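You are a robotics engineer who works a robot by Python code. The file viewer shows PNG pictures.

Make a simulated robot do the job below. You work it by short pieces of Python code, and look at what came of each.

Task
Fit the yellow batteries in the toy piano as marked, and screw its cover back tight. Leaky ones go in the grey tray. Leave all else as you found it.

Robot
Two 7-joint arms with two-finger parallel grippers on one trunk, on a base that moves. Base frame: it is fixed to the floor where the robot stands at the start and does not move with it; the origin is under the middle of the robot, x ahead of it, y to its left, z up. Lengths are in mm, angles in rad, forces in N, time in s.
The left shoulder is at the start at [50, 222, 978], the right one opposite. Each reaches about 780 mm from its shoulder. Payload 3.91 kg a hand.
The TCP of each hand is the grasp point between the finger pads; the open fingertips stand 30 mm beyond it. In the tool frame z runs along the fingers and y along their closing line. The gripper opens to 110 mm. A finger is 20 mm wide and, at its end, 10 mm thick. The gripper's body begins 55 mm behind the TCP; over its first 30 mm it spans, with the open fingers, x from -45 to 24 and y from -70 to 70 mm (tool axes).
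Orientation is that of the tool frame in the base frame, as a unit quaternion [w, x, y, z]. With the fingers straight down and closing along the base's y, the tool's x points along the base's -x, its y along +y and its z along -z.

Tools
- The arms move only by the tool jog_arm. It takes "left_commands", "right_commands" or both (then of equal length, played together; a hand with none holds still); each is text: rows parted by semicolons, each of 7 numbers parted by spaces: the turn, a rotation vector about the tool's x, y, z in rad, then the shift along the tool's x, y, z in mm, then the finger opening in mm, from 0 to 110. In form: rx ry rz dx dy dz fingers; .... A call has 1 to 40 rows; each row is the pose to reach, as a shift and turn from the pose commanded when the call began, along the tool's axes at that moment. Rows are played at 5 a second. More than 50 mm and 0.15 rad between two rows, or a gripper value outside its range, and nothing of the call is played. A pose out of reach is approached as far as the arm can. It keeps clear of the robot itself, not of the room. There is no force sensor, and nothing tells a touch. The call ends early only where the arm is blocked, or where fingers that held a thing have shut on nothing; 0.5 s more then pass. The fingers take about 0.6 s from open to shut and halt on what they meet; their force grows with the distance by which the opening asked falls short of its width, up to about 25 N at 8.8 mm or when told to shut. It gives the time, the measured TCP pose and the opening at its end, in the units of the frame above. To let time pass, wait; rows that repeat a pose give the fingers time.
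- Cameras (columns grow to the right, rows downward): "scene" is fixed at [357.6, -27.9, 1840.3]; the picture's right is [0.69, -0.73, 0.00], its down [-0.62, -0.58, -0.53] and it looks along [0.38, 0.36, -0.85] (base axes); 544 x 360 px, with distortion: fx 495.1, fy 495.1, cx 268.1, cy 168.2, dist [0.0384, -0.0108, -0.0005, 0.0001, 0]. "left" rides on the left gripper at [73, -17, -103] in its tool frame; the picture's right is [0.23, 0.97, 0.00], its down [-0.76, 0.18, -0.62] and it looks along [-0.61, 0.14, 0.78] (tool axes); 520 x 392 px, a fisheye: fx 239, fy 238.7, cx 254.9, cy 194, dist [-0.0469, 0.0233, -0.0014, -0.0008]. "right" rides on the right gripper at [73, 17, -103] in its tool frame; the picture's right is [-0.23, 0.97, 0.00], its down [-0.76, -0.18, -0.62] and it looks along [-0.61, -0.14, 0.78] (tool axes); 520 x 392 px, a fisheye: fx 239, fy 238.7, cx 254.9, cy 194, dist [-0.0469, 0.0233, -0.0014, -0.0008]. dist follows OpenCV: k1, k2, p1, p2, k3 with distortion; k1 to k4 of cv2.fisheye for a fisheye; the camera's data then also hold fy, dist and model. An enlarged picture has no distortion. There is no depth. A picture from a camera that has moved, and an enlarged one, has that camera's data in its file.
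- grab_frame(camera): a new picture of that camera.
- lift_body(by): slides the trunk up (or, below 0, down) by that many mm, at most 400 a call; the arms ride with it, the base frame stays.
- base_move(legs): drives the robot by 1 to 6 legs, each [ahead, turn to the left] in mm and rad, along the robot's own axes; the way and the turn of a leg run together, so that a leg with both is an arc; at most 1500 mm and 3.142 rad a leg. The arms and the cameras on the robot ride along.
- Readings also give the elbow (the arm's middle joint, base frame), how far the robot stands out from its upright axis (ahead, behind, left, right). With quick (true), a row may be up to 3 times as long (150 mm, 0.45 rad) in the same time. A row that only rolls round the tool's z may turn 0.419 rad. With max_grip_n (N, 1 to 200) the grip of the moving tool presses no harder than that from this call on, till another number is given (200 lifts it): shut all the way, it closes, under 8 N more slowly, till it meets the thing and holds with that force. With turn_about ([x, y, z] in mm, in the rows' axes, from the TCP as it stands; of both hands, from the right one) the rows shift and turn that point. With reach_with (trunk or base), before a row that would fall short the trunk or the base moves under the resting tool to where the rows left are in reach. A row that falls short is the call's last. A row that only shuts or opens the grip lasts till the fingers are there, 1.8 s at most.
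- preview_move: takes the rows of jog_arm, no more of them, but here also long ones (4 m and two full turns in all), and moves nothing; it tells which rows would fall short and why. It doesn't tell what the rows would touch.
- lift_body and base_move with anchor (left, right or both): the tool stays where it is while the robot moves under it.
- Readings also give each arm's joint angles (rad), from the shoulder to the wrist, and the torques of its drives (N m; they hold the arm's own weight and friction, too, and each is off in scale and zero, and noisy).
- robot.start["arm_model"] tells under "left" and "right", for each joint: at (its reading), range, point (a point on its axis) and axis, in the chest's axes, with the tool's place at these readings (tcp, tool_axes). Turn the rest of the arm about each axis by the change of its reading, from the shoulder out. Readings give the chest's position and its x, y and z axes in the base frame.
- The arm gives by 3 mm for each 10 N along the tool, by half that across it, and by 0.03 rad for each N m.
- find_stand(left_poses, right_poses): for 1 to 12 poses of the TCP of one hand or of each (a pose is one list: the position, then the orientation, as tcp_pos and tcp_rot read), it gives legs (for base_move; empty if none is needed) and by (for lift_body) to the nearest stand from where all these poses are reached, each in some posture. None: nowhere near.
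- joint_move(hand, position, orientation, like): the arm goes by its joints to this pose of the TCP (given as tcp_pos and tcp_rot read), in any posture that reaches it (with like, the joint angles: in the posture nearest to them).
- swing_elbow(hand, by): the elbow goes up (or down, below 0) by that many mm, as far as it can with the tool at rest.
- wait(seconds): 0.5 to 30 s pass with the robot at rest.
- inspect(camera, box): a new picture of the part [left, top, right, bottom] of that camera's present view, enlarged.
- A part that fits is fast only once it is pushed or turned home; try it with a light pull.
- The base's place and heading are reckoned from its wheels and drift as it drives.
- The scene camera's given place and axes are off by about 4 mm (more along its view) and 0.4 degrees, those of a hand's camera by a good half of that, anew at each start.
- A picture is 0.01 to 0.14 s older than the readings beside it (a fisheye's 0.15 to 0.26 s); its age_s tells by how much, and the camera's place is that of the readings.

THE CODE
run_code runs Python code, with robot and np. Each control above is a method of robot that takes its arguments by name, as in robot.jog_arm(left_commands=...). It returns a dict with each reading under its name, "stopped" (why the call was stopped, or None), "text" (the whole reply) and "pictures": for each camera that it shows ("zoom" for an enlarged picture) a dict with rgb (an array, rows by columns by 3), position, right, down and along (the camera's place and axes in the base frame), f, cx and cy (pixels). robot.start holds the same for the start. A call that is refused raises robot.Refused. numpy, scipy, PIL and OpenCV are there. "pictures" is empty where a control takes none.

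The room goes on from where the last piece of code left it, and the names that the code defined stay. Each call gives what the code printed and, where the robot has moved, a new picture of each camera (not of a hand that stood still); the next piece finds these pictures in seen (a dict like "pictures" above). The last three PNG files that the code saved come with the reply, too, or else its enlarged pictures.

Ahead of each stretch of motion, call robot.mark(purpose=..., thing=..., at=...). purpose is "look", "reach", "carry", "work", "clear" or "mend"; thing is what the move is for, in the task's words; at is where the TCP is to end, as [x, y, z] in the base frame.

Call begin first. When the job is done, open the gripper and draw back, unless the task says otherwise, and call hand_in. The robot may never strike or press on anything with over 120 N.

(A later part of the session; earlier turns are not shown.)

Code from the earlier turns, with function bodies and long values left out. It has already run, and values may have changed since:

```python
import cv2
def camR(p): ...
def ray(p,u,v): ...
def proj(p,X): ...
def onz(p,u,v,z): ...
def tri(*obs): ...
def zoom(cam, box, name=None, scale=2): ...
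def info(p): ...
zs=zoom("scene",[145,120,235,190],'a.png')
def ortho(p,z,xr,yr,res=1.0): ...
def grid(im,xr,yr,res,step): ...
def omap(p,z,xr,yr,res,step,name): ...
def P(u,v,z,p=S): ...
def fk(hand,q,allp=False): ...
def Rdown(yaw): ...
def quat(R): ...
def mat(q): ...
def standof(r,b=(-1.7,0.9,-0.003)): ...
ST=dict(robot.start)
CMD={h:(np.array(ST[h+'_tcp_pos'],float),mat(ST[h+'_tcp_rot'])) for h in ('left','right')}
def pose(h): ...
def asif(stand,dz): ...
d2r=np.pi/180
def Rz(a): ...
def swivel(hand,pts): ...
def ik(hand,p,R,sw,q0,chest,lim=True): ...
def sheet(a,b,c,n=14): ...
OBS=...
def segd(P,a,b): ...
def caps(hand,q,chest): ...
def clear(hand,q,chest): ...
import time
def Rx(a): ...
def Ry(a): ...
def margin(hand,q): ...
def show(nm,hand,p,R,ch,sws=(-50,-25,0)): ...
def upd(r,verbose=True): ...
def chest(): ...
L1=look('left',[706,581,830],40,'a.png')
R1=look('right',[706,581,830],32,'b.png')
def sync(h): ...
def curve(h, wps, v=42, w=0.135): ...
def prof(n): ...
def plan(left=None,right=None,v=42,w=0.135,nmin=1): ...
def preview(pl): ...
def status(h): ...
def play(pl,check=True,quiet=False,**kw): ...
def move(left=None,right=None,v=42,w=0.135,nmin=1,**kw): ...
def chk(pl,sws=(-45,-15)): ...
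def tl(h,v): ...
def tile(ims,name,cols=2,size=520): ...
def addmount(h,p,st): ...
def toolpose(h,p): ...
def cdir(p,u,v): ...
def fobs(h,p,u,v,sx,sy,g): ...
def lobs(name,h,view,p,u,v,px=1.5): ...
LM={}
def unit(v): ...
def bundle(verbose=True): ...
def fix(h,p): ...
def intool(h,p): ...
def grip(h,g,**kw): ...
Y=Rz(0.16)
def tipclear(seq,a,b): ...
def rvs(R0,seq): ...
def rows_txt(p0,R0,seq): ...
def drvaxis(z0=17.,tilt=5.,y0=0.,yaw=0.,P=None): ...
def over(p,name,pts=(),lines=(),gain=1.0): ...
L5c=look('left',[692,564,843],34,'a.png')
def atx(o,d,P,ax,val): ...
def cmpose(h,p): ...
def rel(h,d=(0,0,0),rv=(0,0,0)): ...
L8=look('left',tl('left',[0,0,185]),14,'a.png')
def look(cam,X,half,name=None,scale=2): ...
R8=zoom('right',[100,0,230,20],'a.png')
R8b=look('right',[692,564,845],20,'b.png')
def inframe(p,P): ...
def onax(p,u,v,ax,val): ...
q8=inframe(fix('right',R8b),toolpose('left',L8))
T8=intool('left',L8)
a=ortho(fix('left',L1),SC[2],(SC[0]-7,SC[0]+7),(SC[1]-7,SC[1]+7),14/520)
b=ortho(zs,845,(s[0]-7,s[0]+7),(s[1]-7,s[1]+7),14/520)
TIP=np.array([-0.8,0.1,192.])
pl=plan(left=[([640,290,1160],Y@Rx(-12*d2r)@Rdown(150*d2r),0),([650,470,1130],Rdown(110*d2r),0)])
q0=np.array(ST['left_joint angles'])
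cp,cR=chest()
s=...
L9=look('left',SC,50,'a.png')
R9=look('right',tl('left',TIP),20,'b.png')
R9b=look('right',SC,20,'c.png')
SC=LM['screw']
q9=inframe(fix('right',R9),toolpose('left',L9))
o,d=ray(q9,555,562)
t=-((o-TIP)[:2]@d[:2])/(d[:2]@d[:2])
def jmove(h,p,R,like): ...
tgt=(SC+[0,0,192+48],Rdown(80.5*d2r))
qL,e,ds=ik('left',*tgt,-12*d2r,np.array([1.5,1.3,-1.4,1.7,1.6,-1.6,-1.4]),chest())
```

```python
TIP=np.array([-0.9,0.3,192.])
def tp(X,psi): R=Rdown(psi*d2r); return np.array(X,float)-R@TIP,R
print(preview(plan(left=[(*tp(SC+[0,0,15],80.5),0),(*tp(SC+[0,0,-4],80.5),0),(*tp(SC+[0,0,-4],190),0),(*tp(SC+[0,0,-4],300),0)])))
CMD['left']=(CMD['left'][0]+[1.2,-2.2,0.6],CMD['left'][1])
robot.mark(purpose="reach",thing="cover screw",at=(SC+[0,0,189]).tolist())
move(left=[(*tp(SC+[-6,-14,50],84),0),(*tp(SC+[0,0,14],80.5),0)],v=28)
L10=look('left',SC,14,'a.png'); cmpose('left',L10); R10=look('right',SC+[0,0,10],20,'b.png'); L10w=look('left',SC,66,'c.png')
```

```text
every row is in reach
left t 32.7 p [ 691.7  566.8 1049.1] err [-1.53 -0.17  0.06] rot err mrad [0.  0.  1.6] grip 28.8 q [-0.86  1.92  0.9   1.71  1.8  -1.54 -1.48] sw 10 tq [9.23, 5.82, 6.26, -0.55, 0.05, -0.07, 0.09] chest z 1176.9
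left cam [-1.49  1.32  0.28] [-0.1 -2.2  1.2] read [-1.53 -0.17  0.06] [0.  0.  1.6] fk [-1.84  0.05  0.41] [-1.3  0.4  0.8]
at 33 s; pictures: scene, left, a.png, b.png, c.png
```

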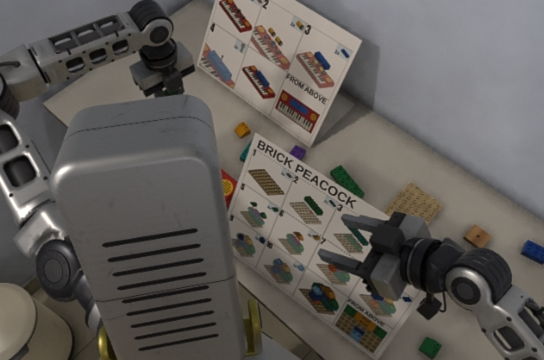

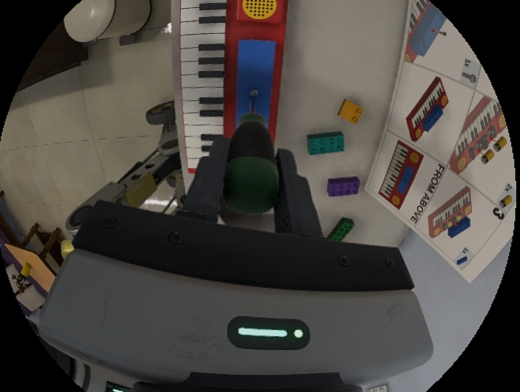

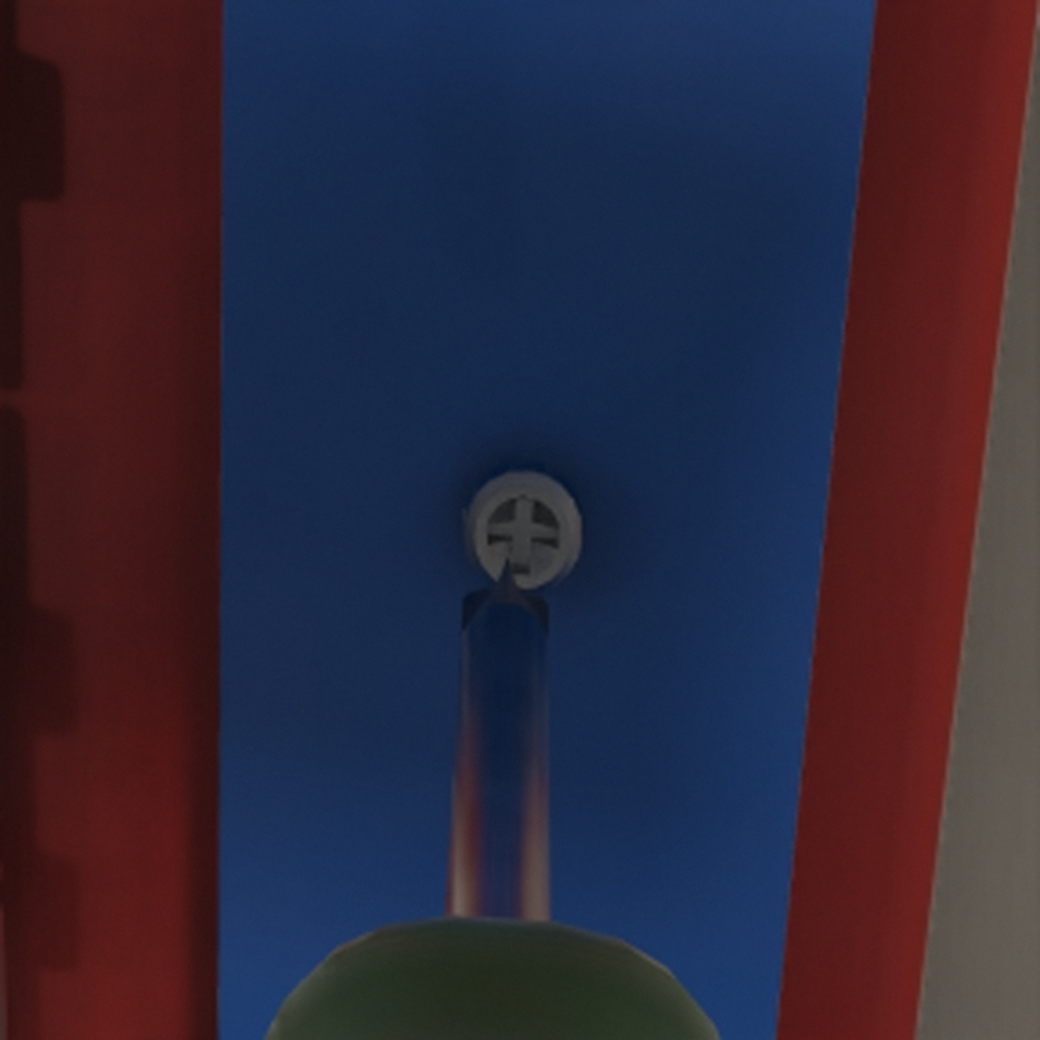

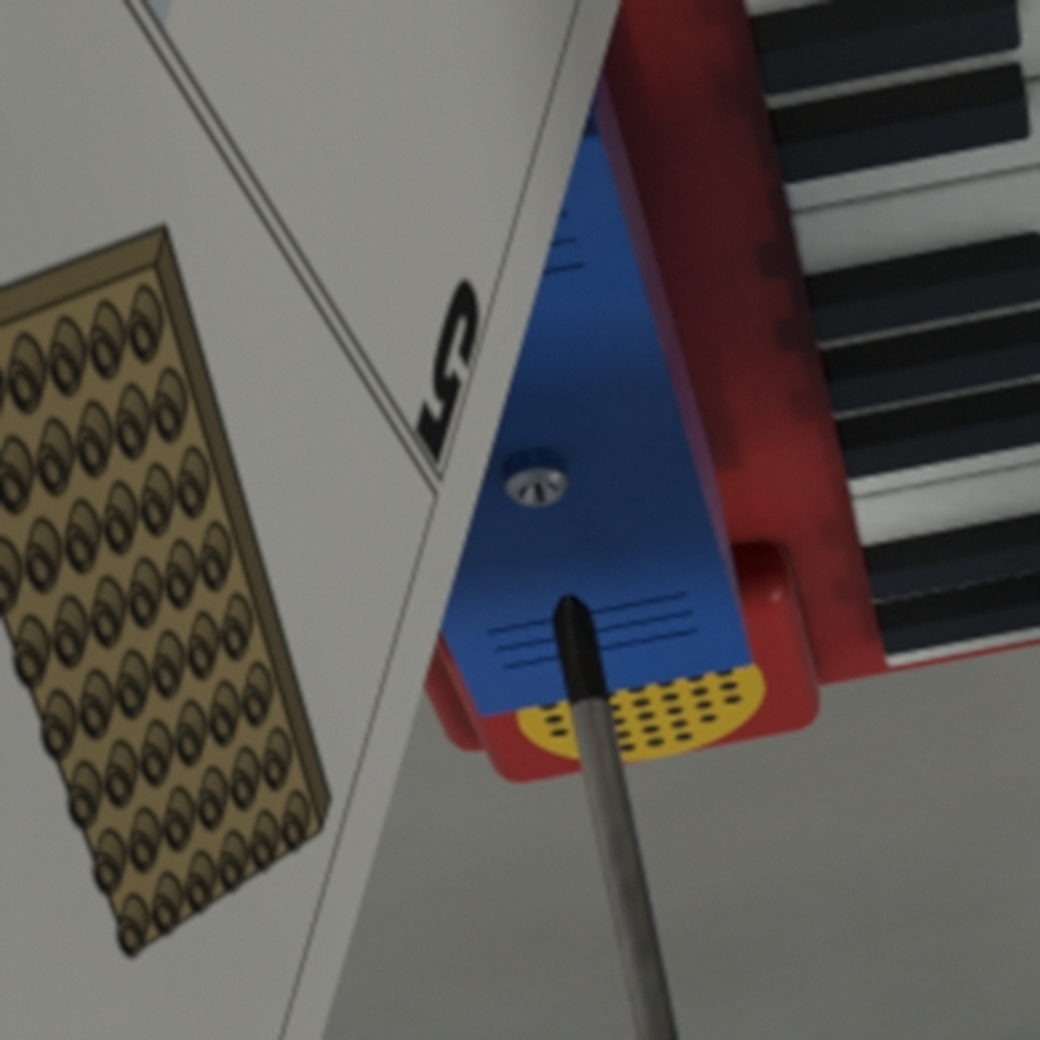

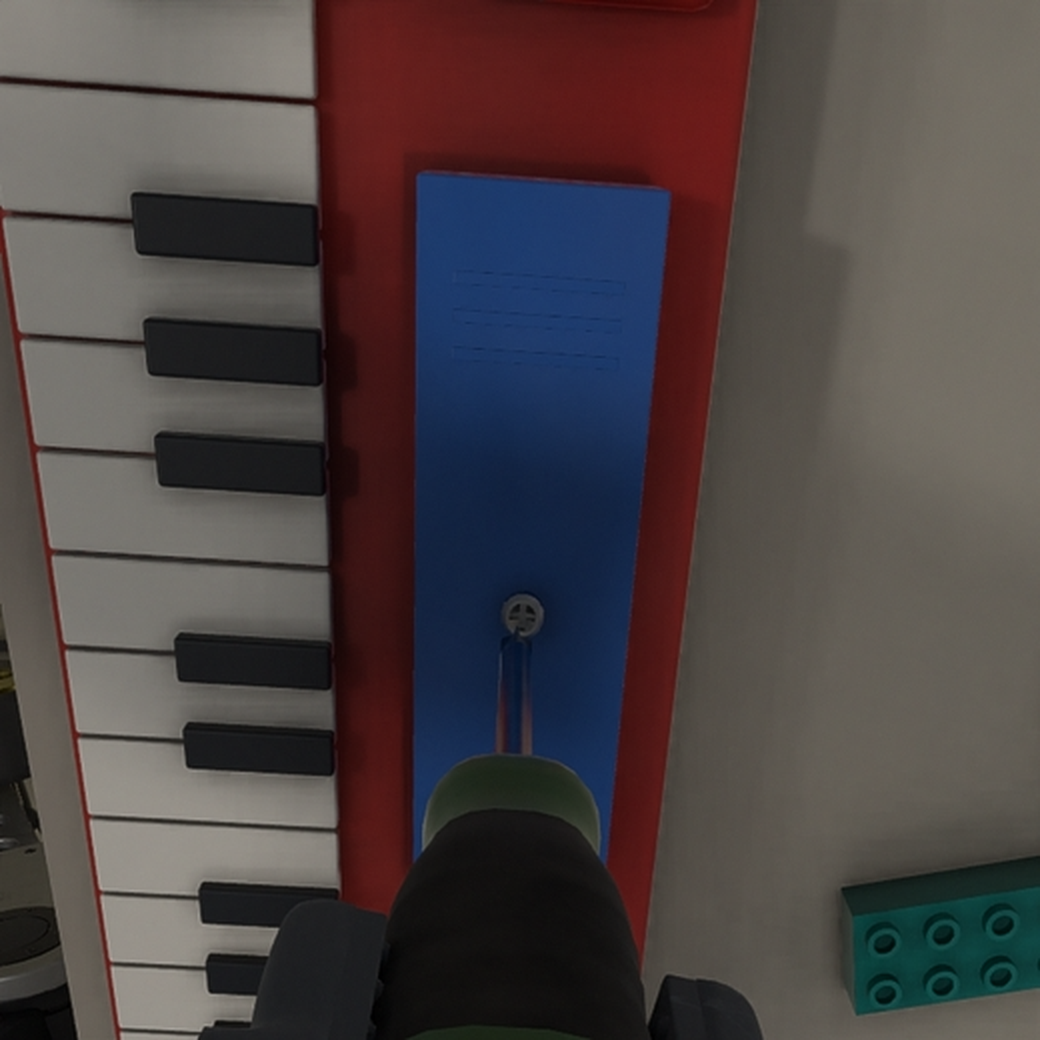

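```python
lobs('screw','left','L10',L10,523,533,px=3); lobs('cov1','left','L10',L10w,417,174); lobs('cov2','left','L10',L10w,670,192)
Lf=fix('left',L10); Rf=fix('right',R10)
s=tri((Lf,523,533),(Rf,537,489)); b=tri((Lf,505,598),(Rf,573,620)); print(s,b,'screw-bit',s[0]-b[0])
tz=onax(Rf,569,595,1,b[0][1]); sz=onax(Rf,537,489,1,s[0][1]); print('tip',tz,'screw',sz,'dz',tz[2]-sz[2])
d=s[0]-b[0]; dz=tz[2]-sz[2]
P0=CMD['left'][0]+[d[0],d[1],-dz]   # commanded TCP with tip at the level of the head's top
R0_=CMD['left'][1]
robot.mark(purpose="work",thing="cover screw",at=(P0+[0,0,-4]).tolist())
play({'left':[(P0+[0,0,h],R0_,0) for h in (9,5,2,0,-1.5,-2.5)]})
def bright(a,g=1.8): return np.clip(255*(a/255.)**0.8*g*0.8,0,255).astype(np.uint8)
def crop(p,X,h,hw=160):
    u,v=proj(fix(h,p),X)[0]; return cv2.getRectSubPix(p['rgb'],(2*hw,2*hw),(float(u),float(v)))
def sview(name='a.png',dz=0):
    l=look('left',SC+[0,0,dz],14); r=look('right',SC+[0,0,10],20)
    tile([bright(l['rgb'][360:680,360:680],2.2),bright(r['rgb'][400:720,390:710],1.6)],name); return l,r
L11,R11=sview(); cmpose('left',L11)
```

```text
(array([693.04, 566.29, 843.54]), [0.46, 0.46]) (array([691.76, 566.52, 862.19]), [0.45, 0.45]) screw-bit [  1.29  -0.23 -18.65]
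tip [691.14 566.52 858.67] screw [692.58 566.29 843.54] dz 15.12998776983386
left t 34.1 p [ 692.2  568.6 1031.3] err [-2.32  1.85 -0.11] rot err mrad [-1.5 -1.3  2.9] grip 28.8 q [-0.84  1.94  0.81  1.72  1.8  -1.47 -1.49] sw 13 tq [8.56, 6.54, 6.0, -0.96, 0.04, -0.02, 0.03] chest z 1176.8
left cam [-2.25  1.62  3.61] [-1.4 -3.6  2.4] read [-2.32  1.85 -0.11] [-1.5 -1.3  2.9] fk [-2.07  0.32  1.09] [-0.6 -2.3  2.2]
at 34 s; pictures: scene, left, a.png
```

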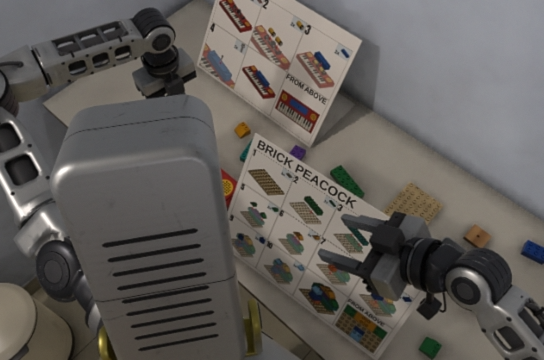

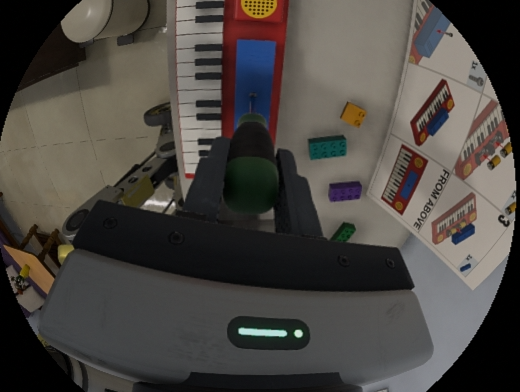

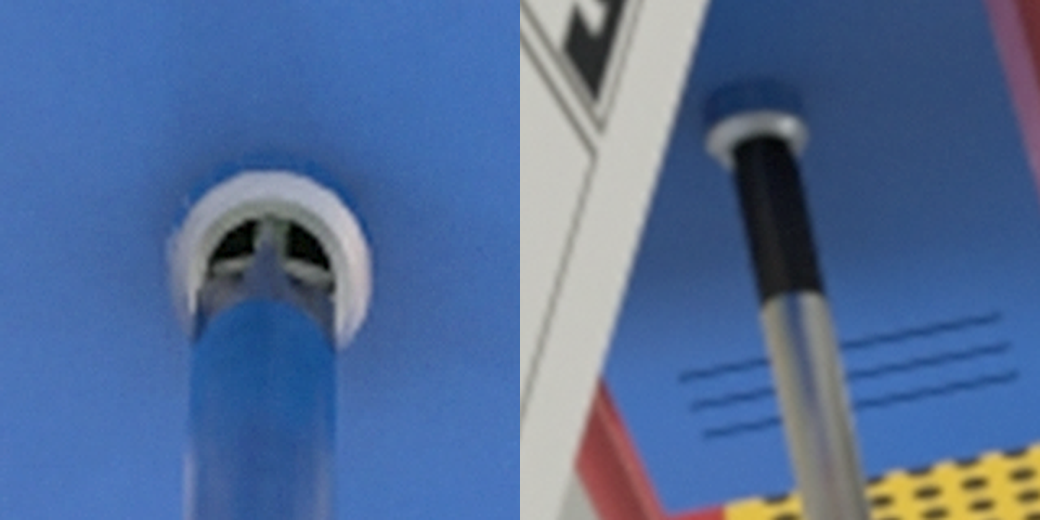

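```python
from scipy.ndimage import map_coordinates, gaussian_filter1d
def vprofile(r,zs,dx=0):
    f=fix('right',r); uv=proj(f,np.c_[np.full(len(zs),SC[0]+dx),np.full(len(zs),SC[1]),zs]); g=r['rgb'].astype(float).mean(2)
    return map_coordinates(g,[uv[:,1],uv[:,0]],order=1)
REF=R10['rgb']
def reg(r):
    # shift of this right-camera view against the reference, from the piano keys
    t=cv2.cvtColor(REF[560:800,660:960],cv2.COLOR_RGB2GRAY); m=cv2.matchTemplate(cv2.cvtColor(r['rgb'],cv2.COLOR_RGB2GRAY),t,cv2.TM_CCOEFF_NORMED)
    y,x=np.unravel_index(m.argmax(),m.shape); return np.array([x-660,y-560]),m.max()
def bith(r):
    sh,sc=reg(r); a=np.array([537,489.])+sh; e=unit(np.array([591-537-8,699-489.]))
    s=np.arange(55,300); g=r['rgb'][...,0].astype(float)
    pr=np.mean([map_coordinates(g,[a[1]+s*e[1],a[0]+s*e[0]+k],order=1) for k in (-5,0,5)],0)
    i=np.argmax(gaussian_filter1d(pr,2,order=1)); return round((s[i]-215)/7.3+15.1,2),sh,round(float(sc),2)
print(bith(R10),bith(R11))
def fz(h):
    q=np.array(ST[h+'_joint angles']); p=fk(h,q)[0]; J=np.array([(fk(h,q+1e-4*np.eye(7)[i])[0]-p)/1e-4*1e-3 for i in range(7)])
    j=J[:4,2]; return round(float(j@np.array(ST[h+'_joint torques'][:4])/(j@j)),1)
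print('fz',fz('left'))
robot.mark(purpose="work",thing="cover screw",at=(P0+[0,0,-6.5]).tolist())
play({'left':[(P0+[0.3,0,h],R0_,0) for h in (-4,-5.5,-6.5)]})
L12,R12=sview(); cmpose('left',L12); print(bith(R12),'fz',fz('left'))
```

```text
(np.float64(15.24), array([0, 0]), 1.0) (np.float64(-1.48), array([0, 0]), 1.0)
fz 23.7
left t 34.8 p [ 693.7  567.2 1031.2] err [-1.12  0.45  3.79] rot err mrad [0.  0.  2.9] grip 28.8 q [-0.84  1.94  0.8   1.72  1.8  -1.47 -1.49] sw 13 tq [5.49, 5.89, 3.46, -0.52, 0.06, 0.47, 0.09] chest z 1176.8
left cam [-2.53  1.19  5.92] [ 2.2 -0.   3.5] read [-1.12  0.45  3.79] [0.  0.  2.9] fk [-2.38  1.16  4.68] [3.3 0.3 0.2]
(np.float64(-2.43), array([-3, -1]), 1.0) fz 15.5
at 35 s; pictures: scene, a.png
```

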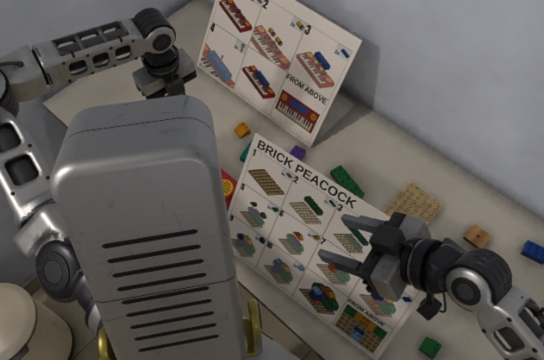

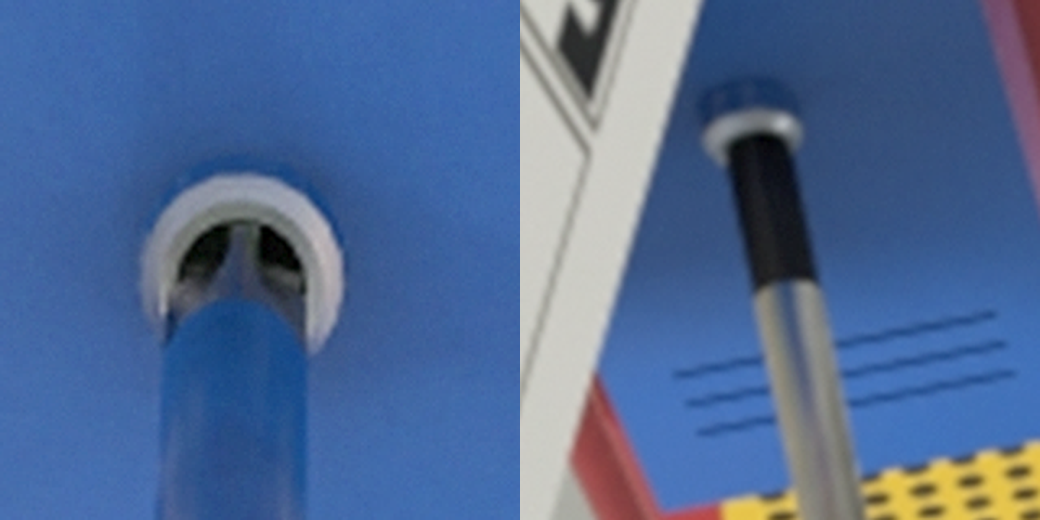

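```python
def rollseq(p,R,ang,step=0.33,g=0):
    n=1
    while prof(n)[1]<abs(ang)/step: n+=1
    return [(p,R@Rz(-ang*s),g) for s in prof(n)[0]]   # ang>0: anticlockwise seen from above
robot.mark(purpose="work",thing="cover screw",at=CMD['left'][0].tolist())
play({'left':rollseq(*CMD['left'],225*d2r,0.28)}); PSI=80.5+225
L13,R13=sview(); cmpose('left',L13); print(bith(R13),'fz',fz('left'))
```

```text
left t 38.8 p [ 694.8  566.2 1032.1] err [-0.02 -0.55  4.69] rot err mrad [-7.1  3.7  1.5] grip 28.8 q [-0.7   2.02  0.58  1.71  1.9  -1.37  2.41] sw 21 tq [4.56, 5.98, 2.55, -0.72, -0.24, 0.41, 0.09] chest z 1177.2
left cam [-1.71 -1.77  5.63] [-7.5  3.7  3.7] read [-0.02 -0.55  4.69] [-7.1  3.7  1.5] fk [-0.82  0.38  5.51] [-5.8  0.8  2.2]
(np.float64(-1.89), array([13,  0]), 0.99) fz 13.3
at 39 s; pictures: scene, left, a.png
```

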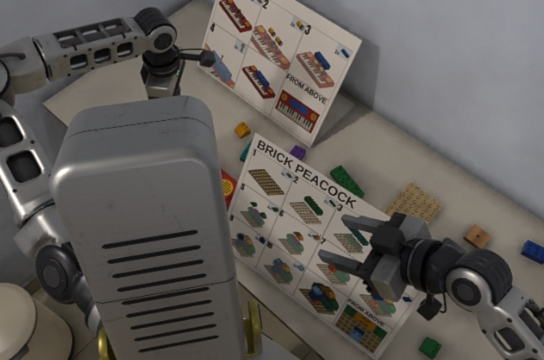

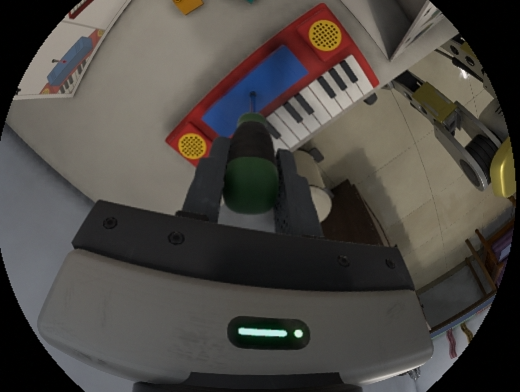

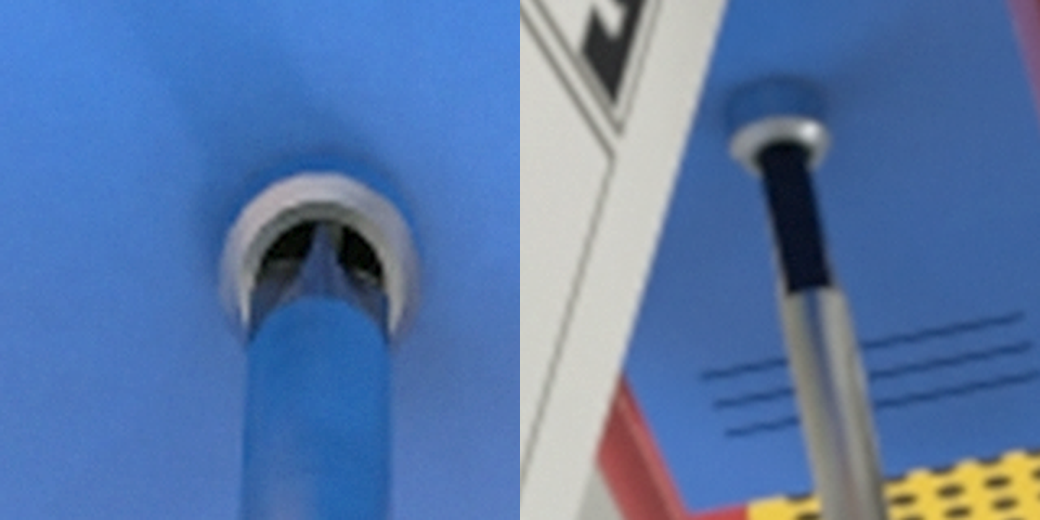

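```python
X0=P0+[0.3,0,0]+R0_@TIP     # commanded place of the tip at the level of the tight head's top
TURN=218.
def rewind(ang,h):
    global PSI
    p,R=CMD['left']; p2,R2=tp(X0+[0,0,h],PSI+ang)
    up=[(np.r_[p[:2],(p[2]+p2[2])/2],R,0),(np.r_[p[:2],p2[2]],R,0),(p2,R,0)]
    PSI+=ang; return up+rollseq(p2,R,ang*d2r,0.40)
robot.mark(purpose="work",thing="cover screw",at=CMD['left'][0].tolist())
play({'left':rewind(-277,3.0)})
L14,R14=sview(); cmpose('left',L14); print(bith(R14),'fz',fz('left'))
```

```text
left t 42.7 p [ 695.2  566.9 1036. ] err [-0.41  0.4  -0.91] rot err mrad [ 0.   0.  -2.1] grip 28.8 q [-0.85  1.94  0.83  1.72  1.8  -1.48 -2.39] sw 13 tq [9.39, 5.92, 5.99, -0.74, -0.07, 0.09, 0.04] chest z 1176.8
left cam [-2.11  0.31 -0.08] [-1.  -0.4  0.1] read [-0.41  0.4  -0.91] [ 0.   0.  -2.1] fk [-2.06  1.13 -1.87] [ 0.8  0.3 -1.4]
(np.float64(1.68), array([-2,  0]), 1.0) fz 24.6
at 43 s; pictures: scene, left, a.png
```

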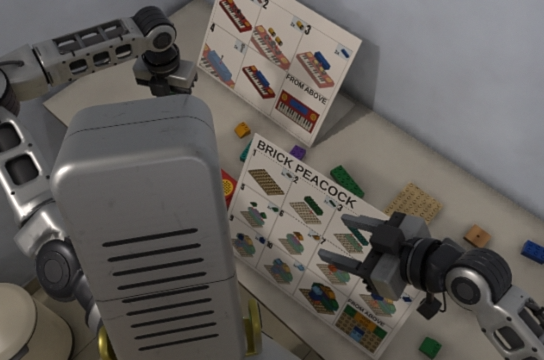

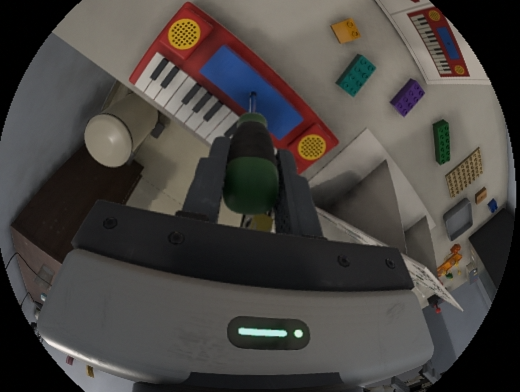

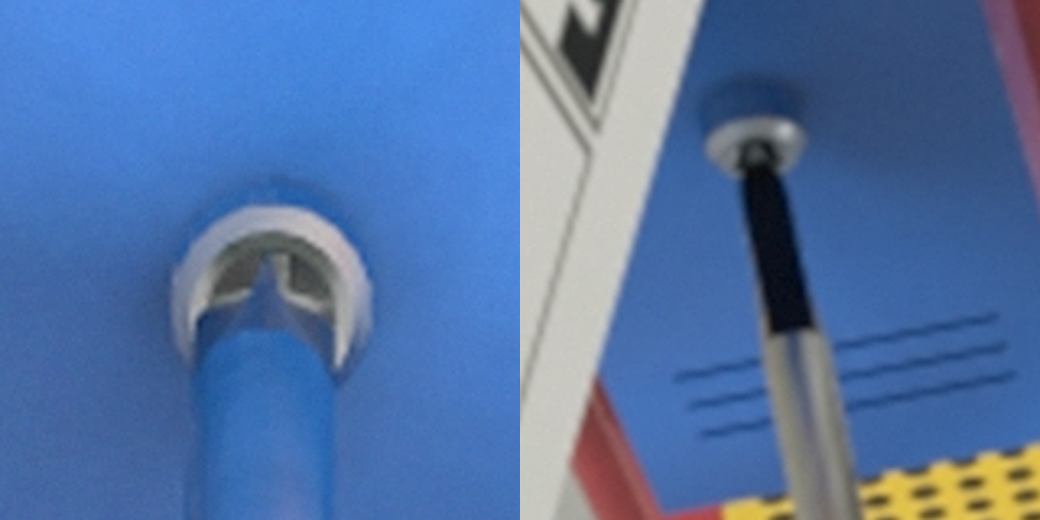

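```python
def seat(h):
    p,R=CMD['left']; p2,_=tp(X0+[0,0,h],PSI)
    return [(p+(p2-p)*s,R,0) for s in (0.4,0.75,1.0)]
def stroke(h,ang,step=0.33):
    global PSI
    s=seat(h); PSI+=ang; return s+rollseq(s[-1][0],s[-1][1],ang*d2r,step)
robot.mark(purpose="work",thing="cover screw",at=tp(X0+[0,0,-4.5],PSI)[0].tolist())
play({'left':stroke(-4.5,277)}); TURN+=270
l,r=sview('a.png'); print(bith(r),'fz',fz('left'))
```

```text
left t 46.9 p [ 693.8  566.4 1032.6] err [-1.81 -0.1   3.19] rot err mrad [-9.8  2.8 -2.9] grip 28.8 q [-0.61  2.09  0.43  1.71  1.98 -1.29  2.37] sw 27 tq [6.78, 6.26, 2.98, -0.97, -0.33, 0.37, 0.08] chest z 1178.0
(np.float64(-1.2), array([-4, -2]), 0.99) fz 17.7
at 47 s; pictures: scene, left, a.png
```

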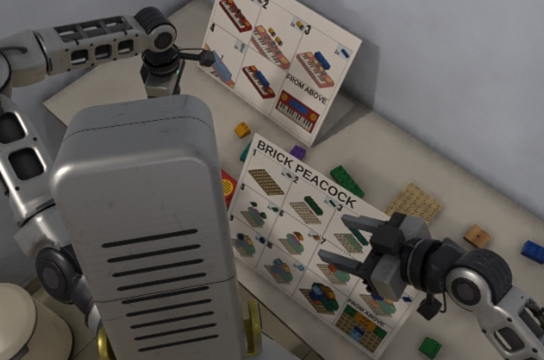

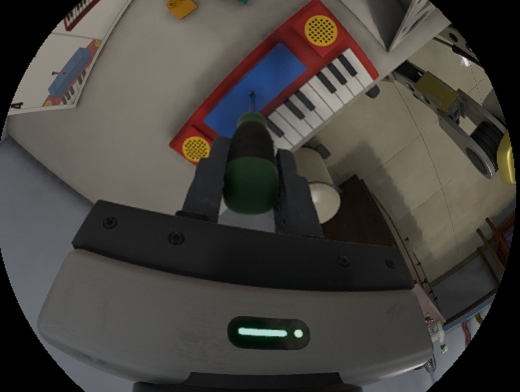

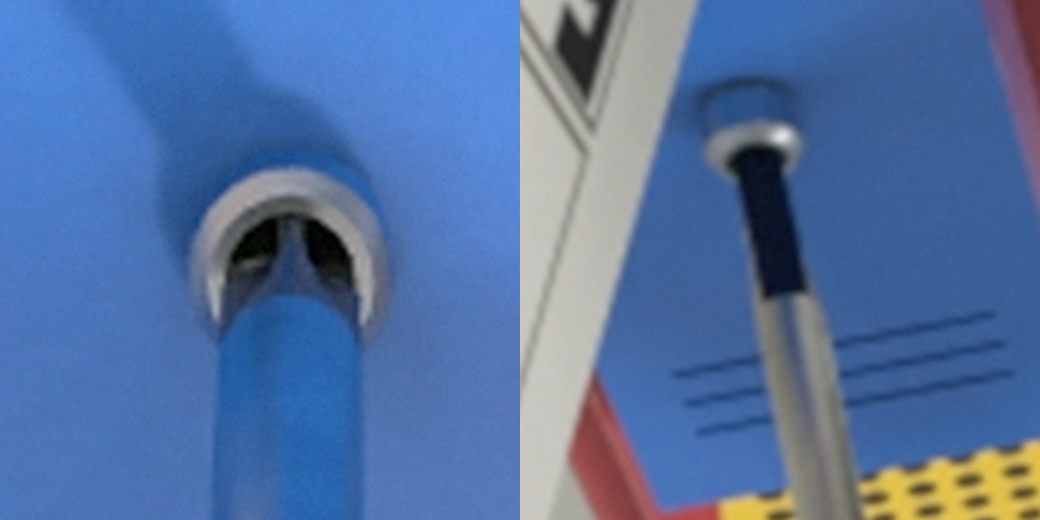

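```python
def headpos(r):
    sh,sc=reg(r); x0,y0=int(490+sh[0]),int(430+sh[1]); a=r['rgb'][y0:y0+150,x0:x0+110].astype(float)
    m=(a[...,0]>0.72*a[...,2])&(a[...,0]>55)
    ys=np.where(m.sum(1)>=22)[0]; 
    if len(ys)==0: return None
    y=ys[0]; xs=np.where(m[y:y+22].any(0))[0]
    return round((y-HY0)/7.1,2),round((xs.min()+xs.max())/2-HX0,1)
HY0=HX0=0; h=headpos(R10); HY0=h[0]*7.1; HX0=h[1]
print([headpos(x) for x in (R10,R12,R13,R14,r)])
robot.mark(purpose="work",thing="cover screw",at=CMD['left'][0].tolist())
play({'left':rewind(-277,4.2)},quiet=True)
l,r2=sview('a.png'); print(bith(r2),headpos(r2),'fz',fz('left'))
if abs(headpos(r2)[0]-headpos(r)[0])<0.6:
    play({'left':stroke(-4,277)}); TURN+=270
    l,r=sview('b.png'); print(bith(r),headpos(r),'fz',fz('left'))
```

```text
[(np.float64(0.0), np.float64(0.0)), (np.float64(0.0), np.float64(0.0)), (np.float64(0.43), np.float64(1.0)), (np.float64(0.57), np.float64(0.5)), (np.float64(1.13), np.float64(1.5))]
(np.float64(2.36), array([-3,  1]), 1.0) (np.float64(0.99), np.float64(2.5)) fz 24.3
left t 55.5 p [ 694.3  566.7 1033.3] err [-1.31  0.2   3.39] rot err mrad [-3.5  6.3 -0.2] grip 28.8 q [-0.62  2.08  0.45  1.71  1.97 -1.31  2.38] sw 26 tq [6.06, 6.05, 3.68, -1.21, -0.21, 0.26, 0.05] chest z 1176.9
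(np.float64(-0.65), array([-4, -2]), 0.99) (np.float64(1.84), np.float64(2.5)) fz 17.3
at 56 s; pictures: scene, a.png, b.png
```

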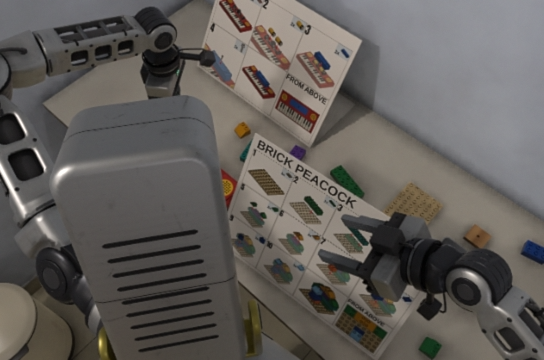

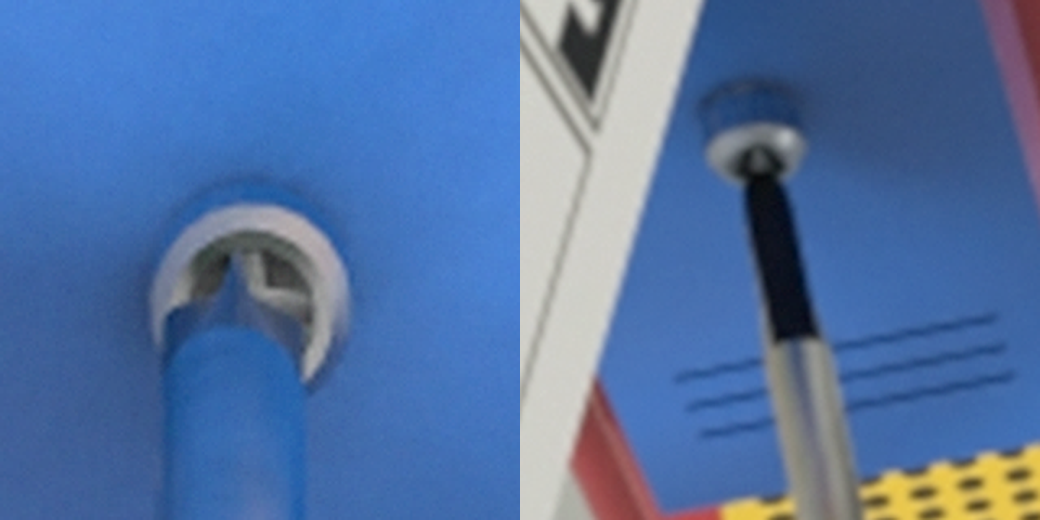

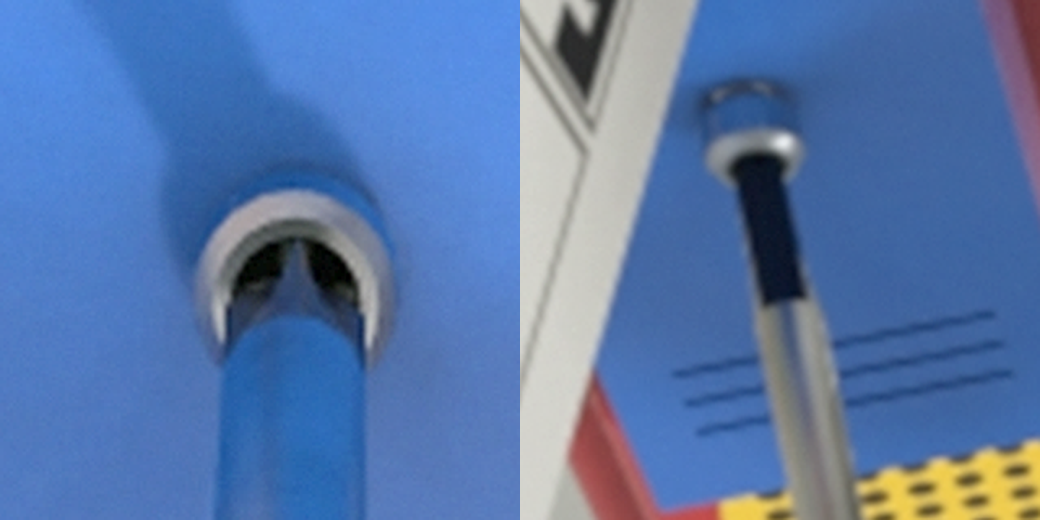

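```python
X0=X0+[0.3,-0.4,0]; RISE=1.8
def cycle(na='a.png',nb='b.png'):
    global TURN,RISE
    s=rewind(-277,RISE+3.8)
    play({'left':s[:3]},quiet=True)
    l,r2=sview(na); hp=headpos(r2); print('lifted',bith(r2),hp,'fz',fz('left'))
    if hp is None or abs(hp[0]-RISE)>0.7:
        globals()['PSI']+=277; print('screw moved on lift'); return False
    play({'left':s[3:]},quiet=True)
    play({'left':stroke(RISE-5.2,277)}); TURN+=270
    l,r=sview(nb); hp=headpos(r); print('turned',TURN,bith(r),hp,'fz',fz('left'))
    d=hp[0]-RISE; RISE=hp[0]; return d>0.4
robot.mark(purpose="work",thing="cover screw",at=CMD['left'][0].tolist())
print(cycle())
```

```text
lifted (np.float64(4.96), array([-22,  -3]), 0.99) (np.float64(1.55), np.float64(3.0)) fz 25.1
left t 64.3 p [ 694.6  566.  1034.7] err [-1.31 -0.1   4.19] rot err mrad [ 0.1  4.5 -2. ] grip 28.8 q [-0.62  2.08  0.47  1.71  1.96 -1.32  2.39] sw 26 tq [6.89, 5.99, 3.65, -0.96, -0.29, 0.79, 0.1] chest z 1177.1
turned 1028.0 (np.float64(-0.11), array([-5, -1]), 0.99) (np.float64(2.26), np.float64(3.5)) fz 18.4
True
at 64 s; pictures: scene, a.png, b.png
```

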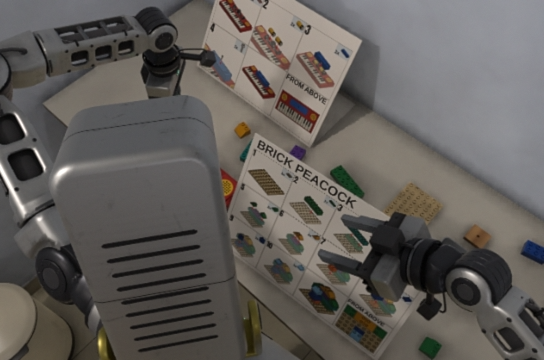

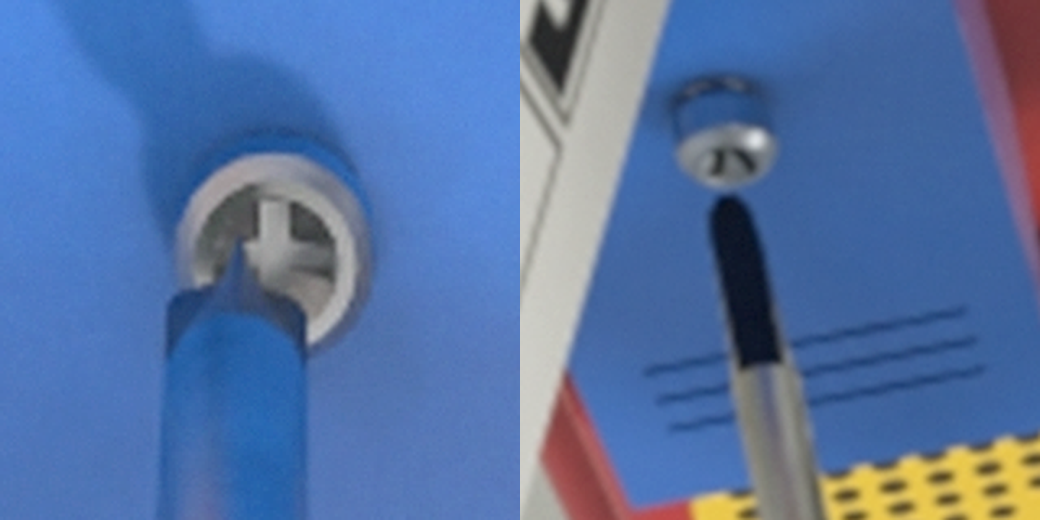

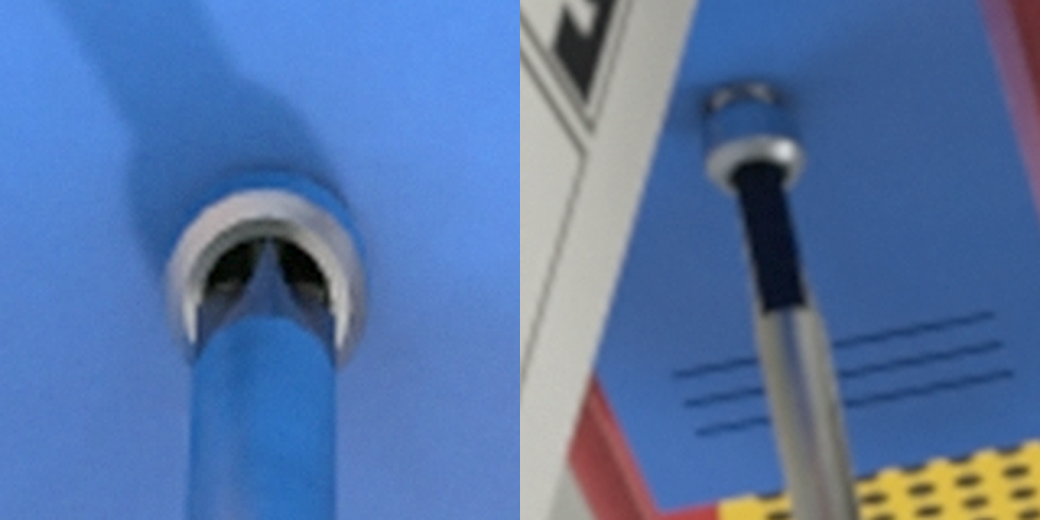

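```python
robot.mark(purpose="work",thing="cover screw",at=CMD['left'][0].tolist())
print(cycle())
```

```text
lifted (np.float64(2.5), array([ -4, -23]), 0.99) (np.float64(2.4), np.float64(3.5)) fz 25.0
left t 72.9 p [ 693.6  565.4 1034.6] err [-2.31 -0.7   3.63] rot err mrad [ 0.   0.  -0.2] grip 28.8 q [-0.62  2.07  0.47  1.72  1.95 -1.32  2.4 ] sw 25 tq [6.11, 5.83, 2.88, -0.96, -0.38, 0.5, 0.09] chest z 1176.9
turned 1298.0 (np.float64(0.58), array([-4, -1]), 0.99) (np.float64(2.96), np.float64(4.5)) fz 16.2
True
at 73 s; pictures: scene, a.png, b.png
```

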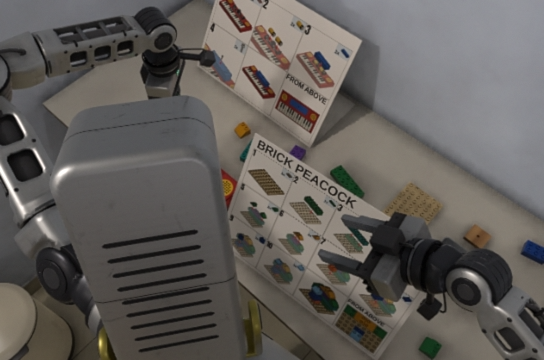

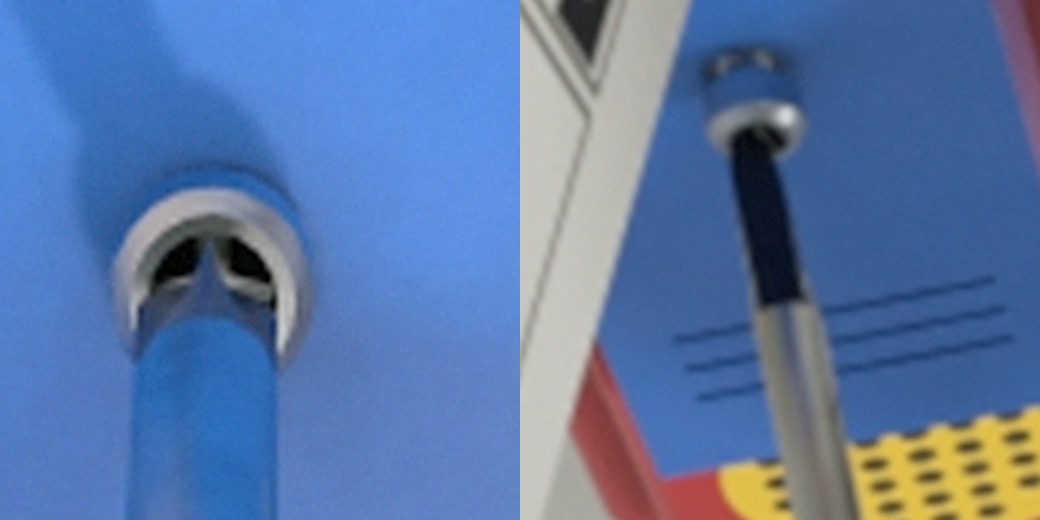

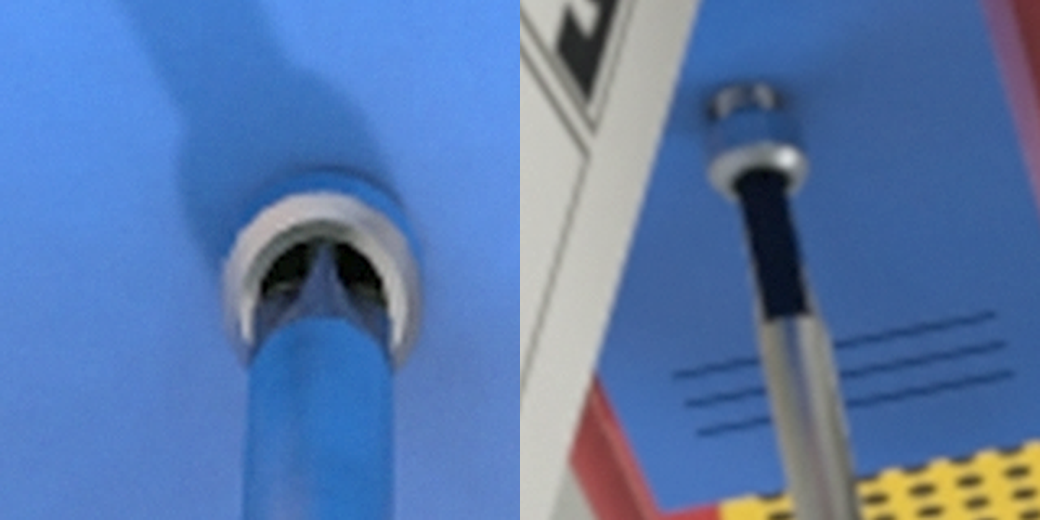

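```python
def cycle(na='a.png',nb='b.png'):
    global TURN,RISE
    s=rewind(-277,RISE+3.8)
    play({'left':s[:3]},quiet=True); time.sleep(0.5)
    l,r2=sview(na); hp=headpos(r2); print('lifted',bith(r2),hp,'fz',fz('left'))
    if hp is None or abs(hp[0]-RISE)>0.7:
        globals()['PSI']+=277; print('screw moved on lift'); return False
    play({'left':s[3:]},quiet=True)
    play({'left':stroke(RISE-5.2,277)}); TURN+=270
    l,r=sview(nb); hp=headpos(r); print('turned',TURN,bith(r),hp,'fz',fz('left'))
    d=hp[0]-RISE; RISE=hp[0]; return d>0.4
robot.mark(purpose="work",thing="cover screw",at=CMD['left'][0].tolist())
print(cycle())
```

```text
lifted (np.float64(5.24), array([-1, -1]), 0.99) (np.float64(2.82), np.float64(4.0)) fz 25.1
left t 81.4 p [ 695.4  566.2 1035. ] err [-0.51  0.1   3.33] rot err mrad [-4.4  9.  -0.2] grip 28.8 q [-0.65  2.06  0.51  1.7   1.94 -1.34  2.39] sw 24 tq [6.45, 6.95, 4.09, -1.16, -0.18, 0.39, 0.09] chest z 1176.9
turned 1568.0 (np.float64(0.85), array([-5, -2]), 0.99) (np.float64(3.38), np.float64(2.0)) fz 18.8
True
at 81 s; pictures: scene, a.png, b.png
```

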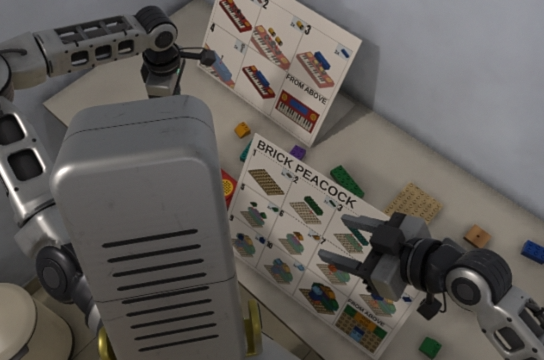

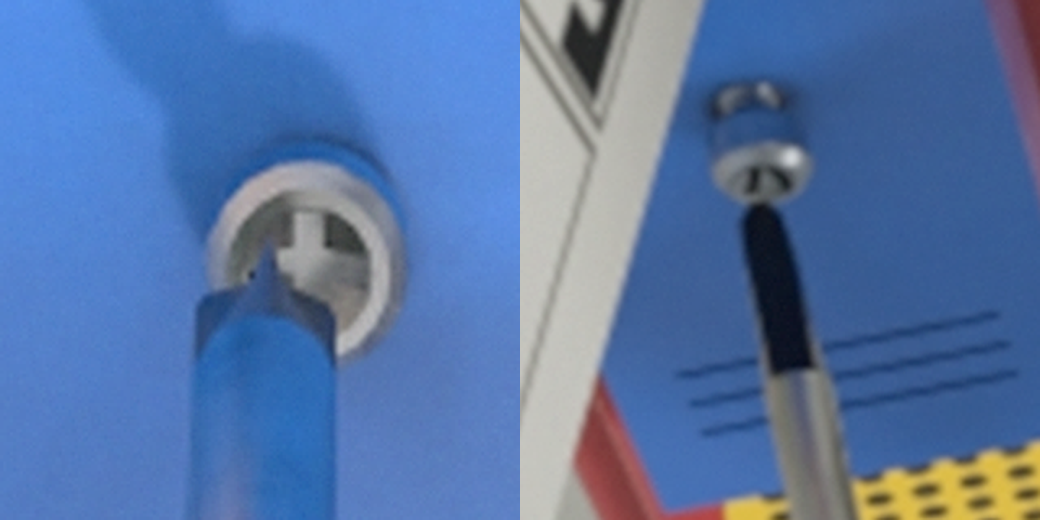

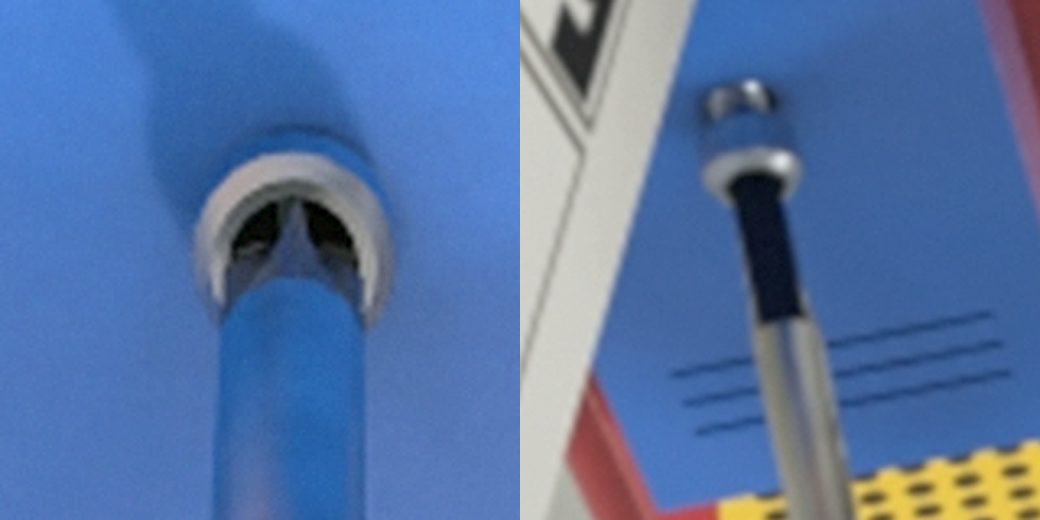

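```python
p,R=CMD['left']; z1=tp(X0+[0,0,RISE+4],PSI)[0][2]
robot.mark(purpose="work",thing="cover screw",at=[p[0],p[1],z1])
play({'left':[(np.r_[p[:2],p[2]+(z1-p[2])*s],R,0) for s in (0.3,0.6,0.85,1)]}); time.sleep(0.6)
l,r2=sview('a.png'); print('lifted',bith(r2),headpos(r2),'fz',fz('left'))
```

```text
left t 82.5 p [ 694.2  567.6 1040.5] err [-1.71  1.5  -0.79] rot err mrad [-1.8  0.9 -0.2] grip 28.8 q [-0.63  2.06  0.51  1.7   1.95 -1.35  2.39] sw 24 tq [9.33, 7.04, 5.52, -1.47, 0.05, -0.01, 0.04] chest z 1176.8
lifted (np.float64(5.78), array([-1, -1]), 0.99) (np.float64(3.38), np.float64(2.5)) fz 24.9
at 83 s; pictures: scene, left, a.png
```

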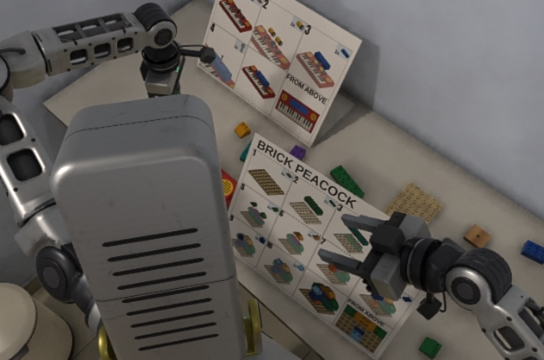

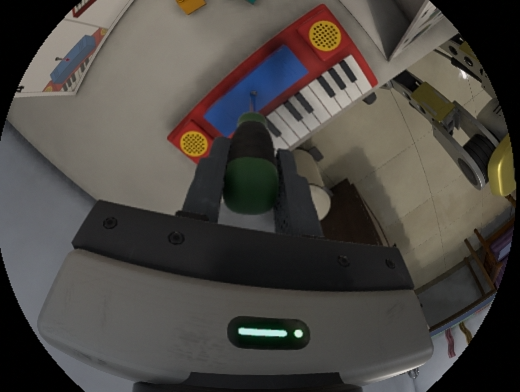

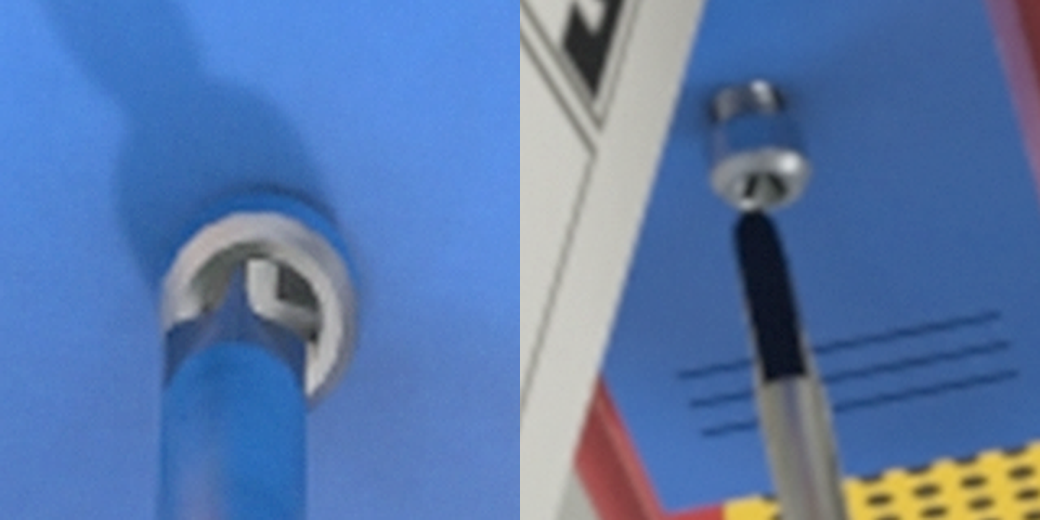

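```python
def rimfit(r,z):
    sh,sc=reg(r); f=dict(fix('right',R10)); f['rgb']=r['rgb']; f['cx']+=sh[0]; f['cy']+=sh[1]
    c=onz(fix('right',R10),536,486,843.0)
    return bright(ortho(f,z,(c[0]-8,c[0]+8),(c[1]-8,c[1]+8),16/520),1.6)
def cross(a):
    a=a.copy(); h,w=a.shape[:2]; cv2.line(a,(w//2,0),(w//2,h),(255,0,255),1); cv2.line(a,(0,h//2),(w,h//2),(255,0,255),1); return a
Lw=look('left',SC,22); f=fix('left',Lw)
def edges(f):
    im=ortho(f,839.3,(660,730),(556,576),0.05).astype(float); pr=(im[...,2]-im[...,0]).mean(1); g=gaussian_filter1d(pr,4,order=1)
    return 730-0.05*g.argmax(),730-0.05*g.argmin()
e=edges(f); f0=fix('left',L10w); e0=edges(f0); print(e,e0)
a=bright(ortho(f0,843,(np.mean(e0)-8,np.mean(e0)+8),(SC[1]-8,SC[1]+8),16/520),2.2); b=bright(ortho(f,846.2,(np.mean(e)-8,np.mean(e)+8),(SC[1]-8,SC[1]+8),16/520),2.2)
tile([cross(x) for x in (rimfit(R10,843),rimfit(r2,846.2),a,b)],'a.png')
```

```text
(np.float64(715.85), np.float64(669.85)) (np.float64(716.3), np.float64(670.45))
at 83 s; pictures: a.png
```

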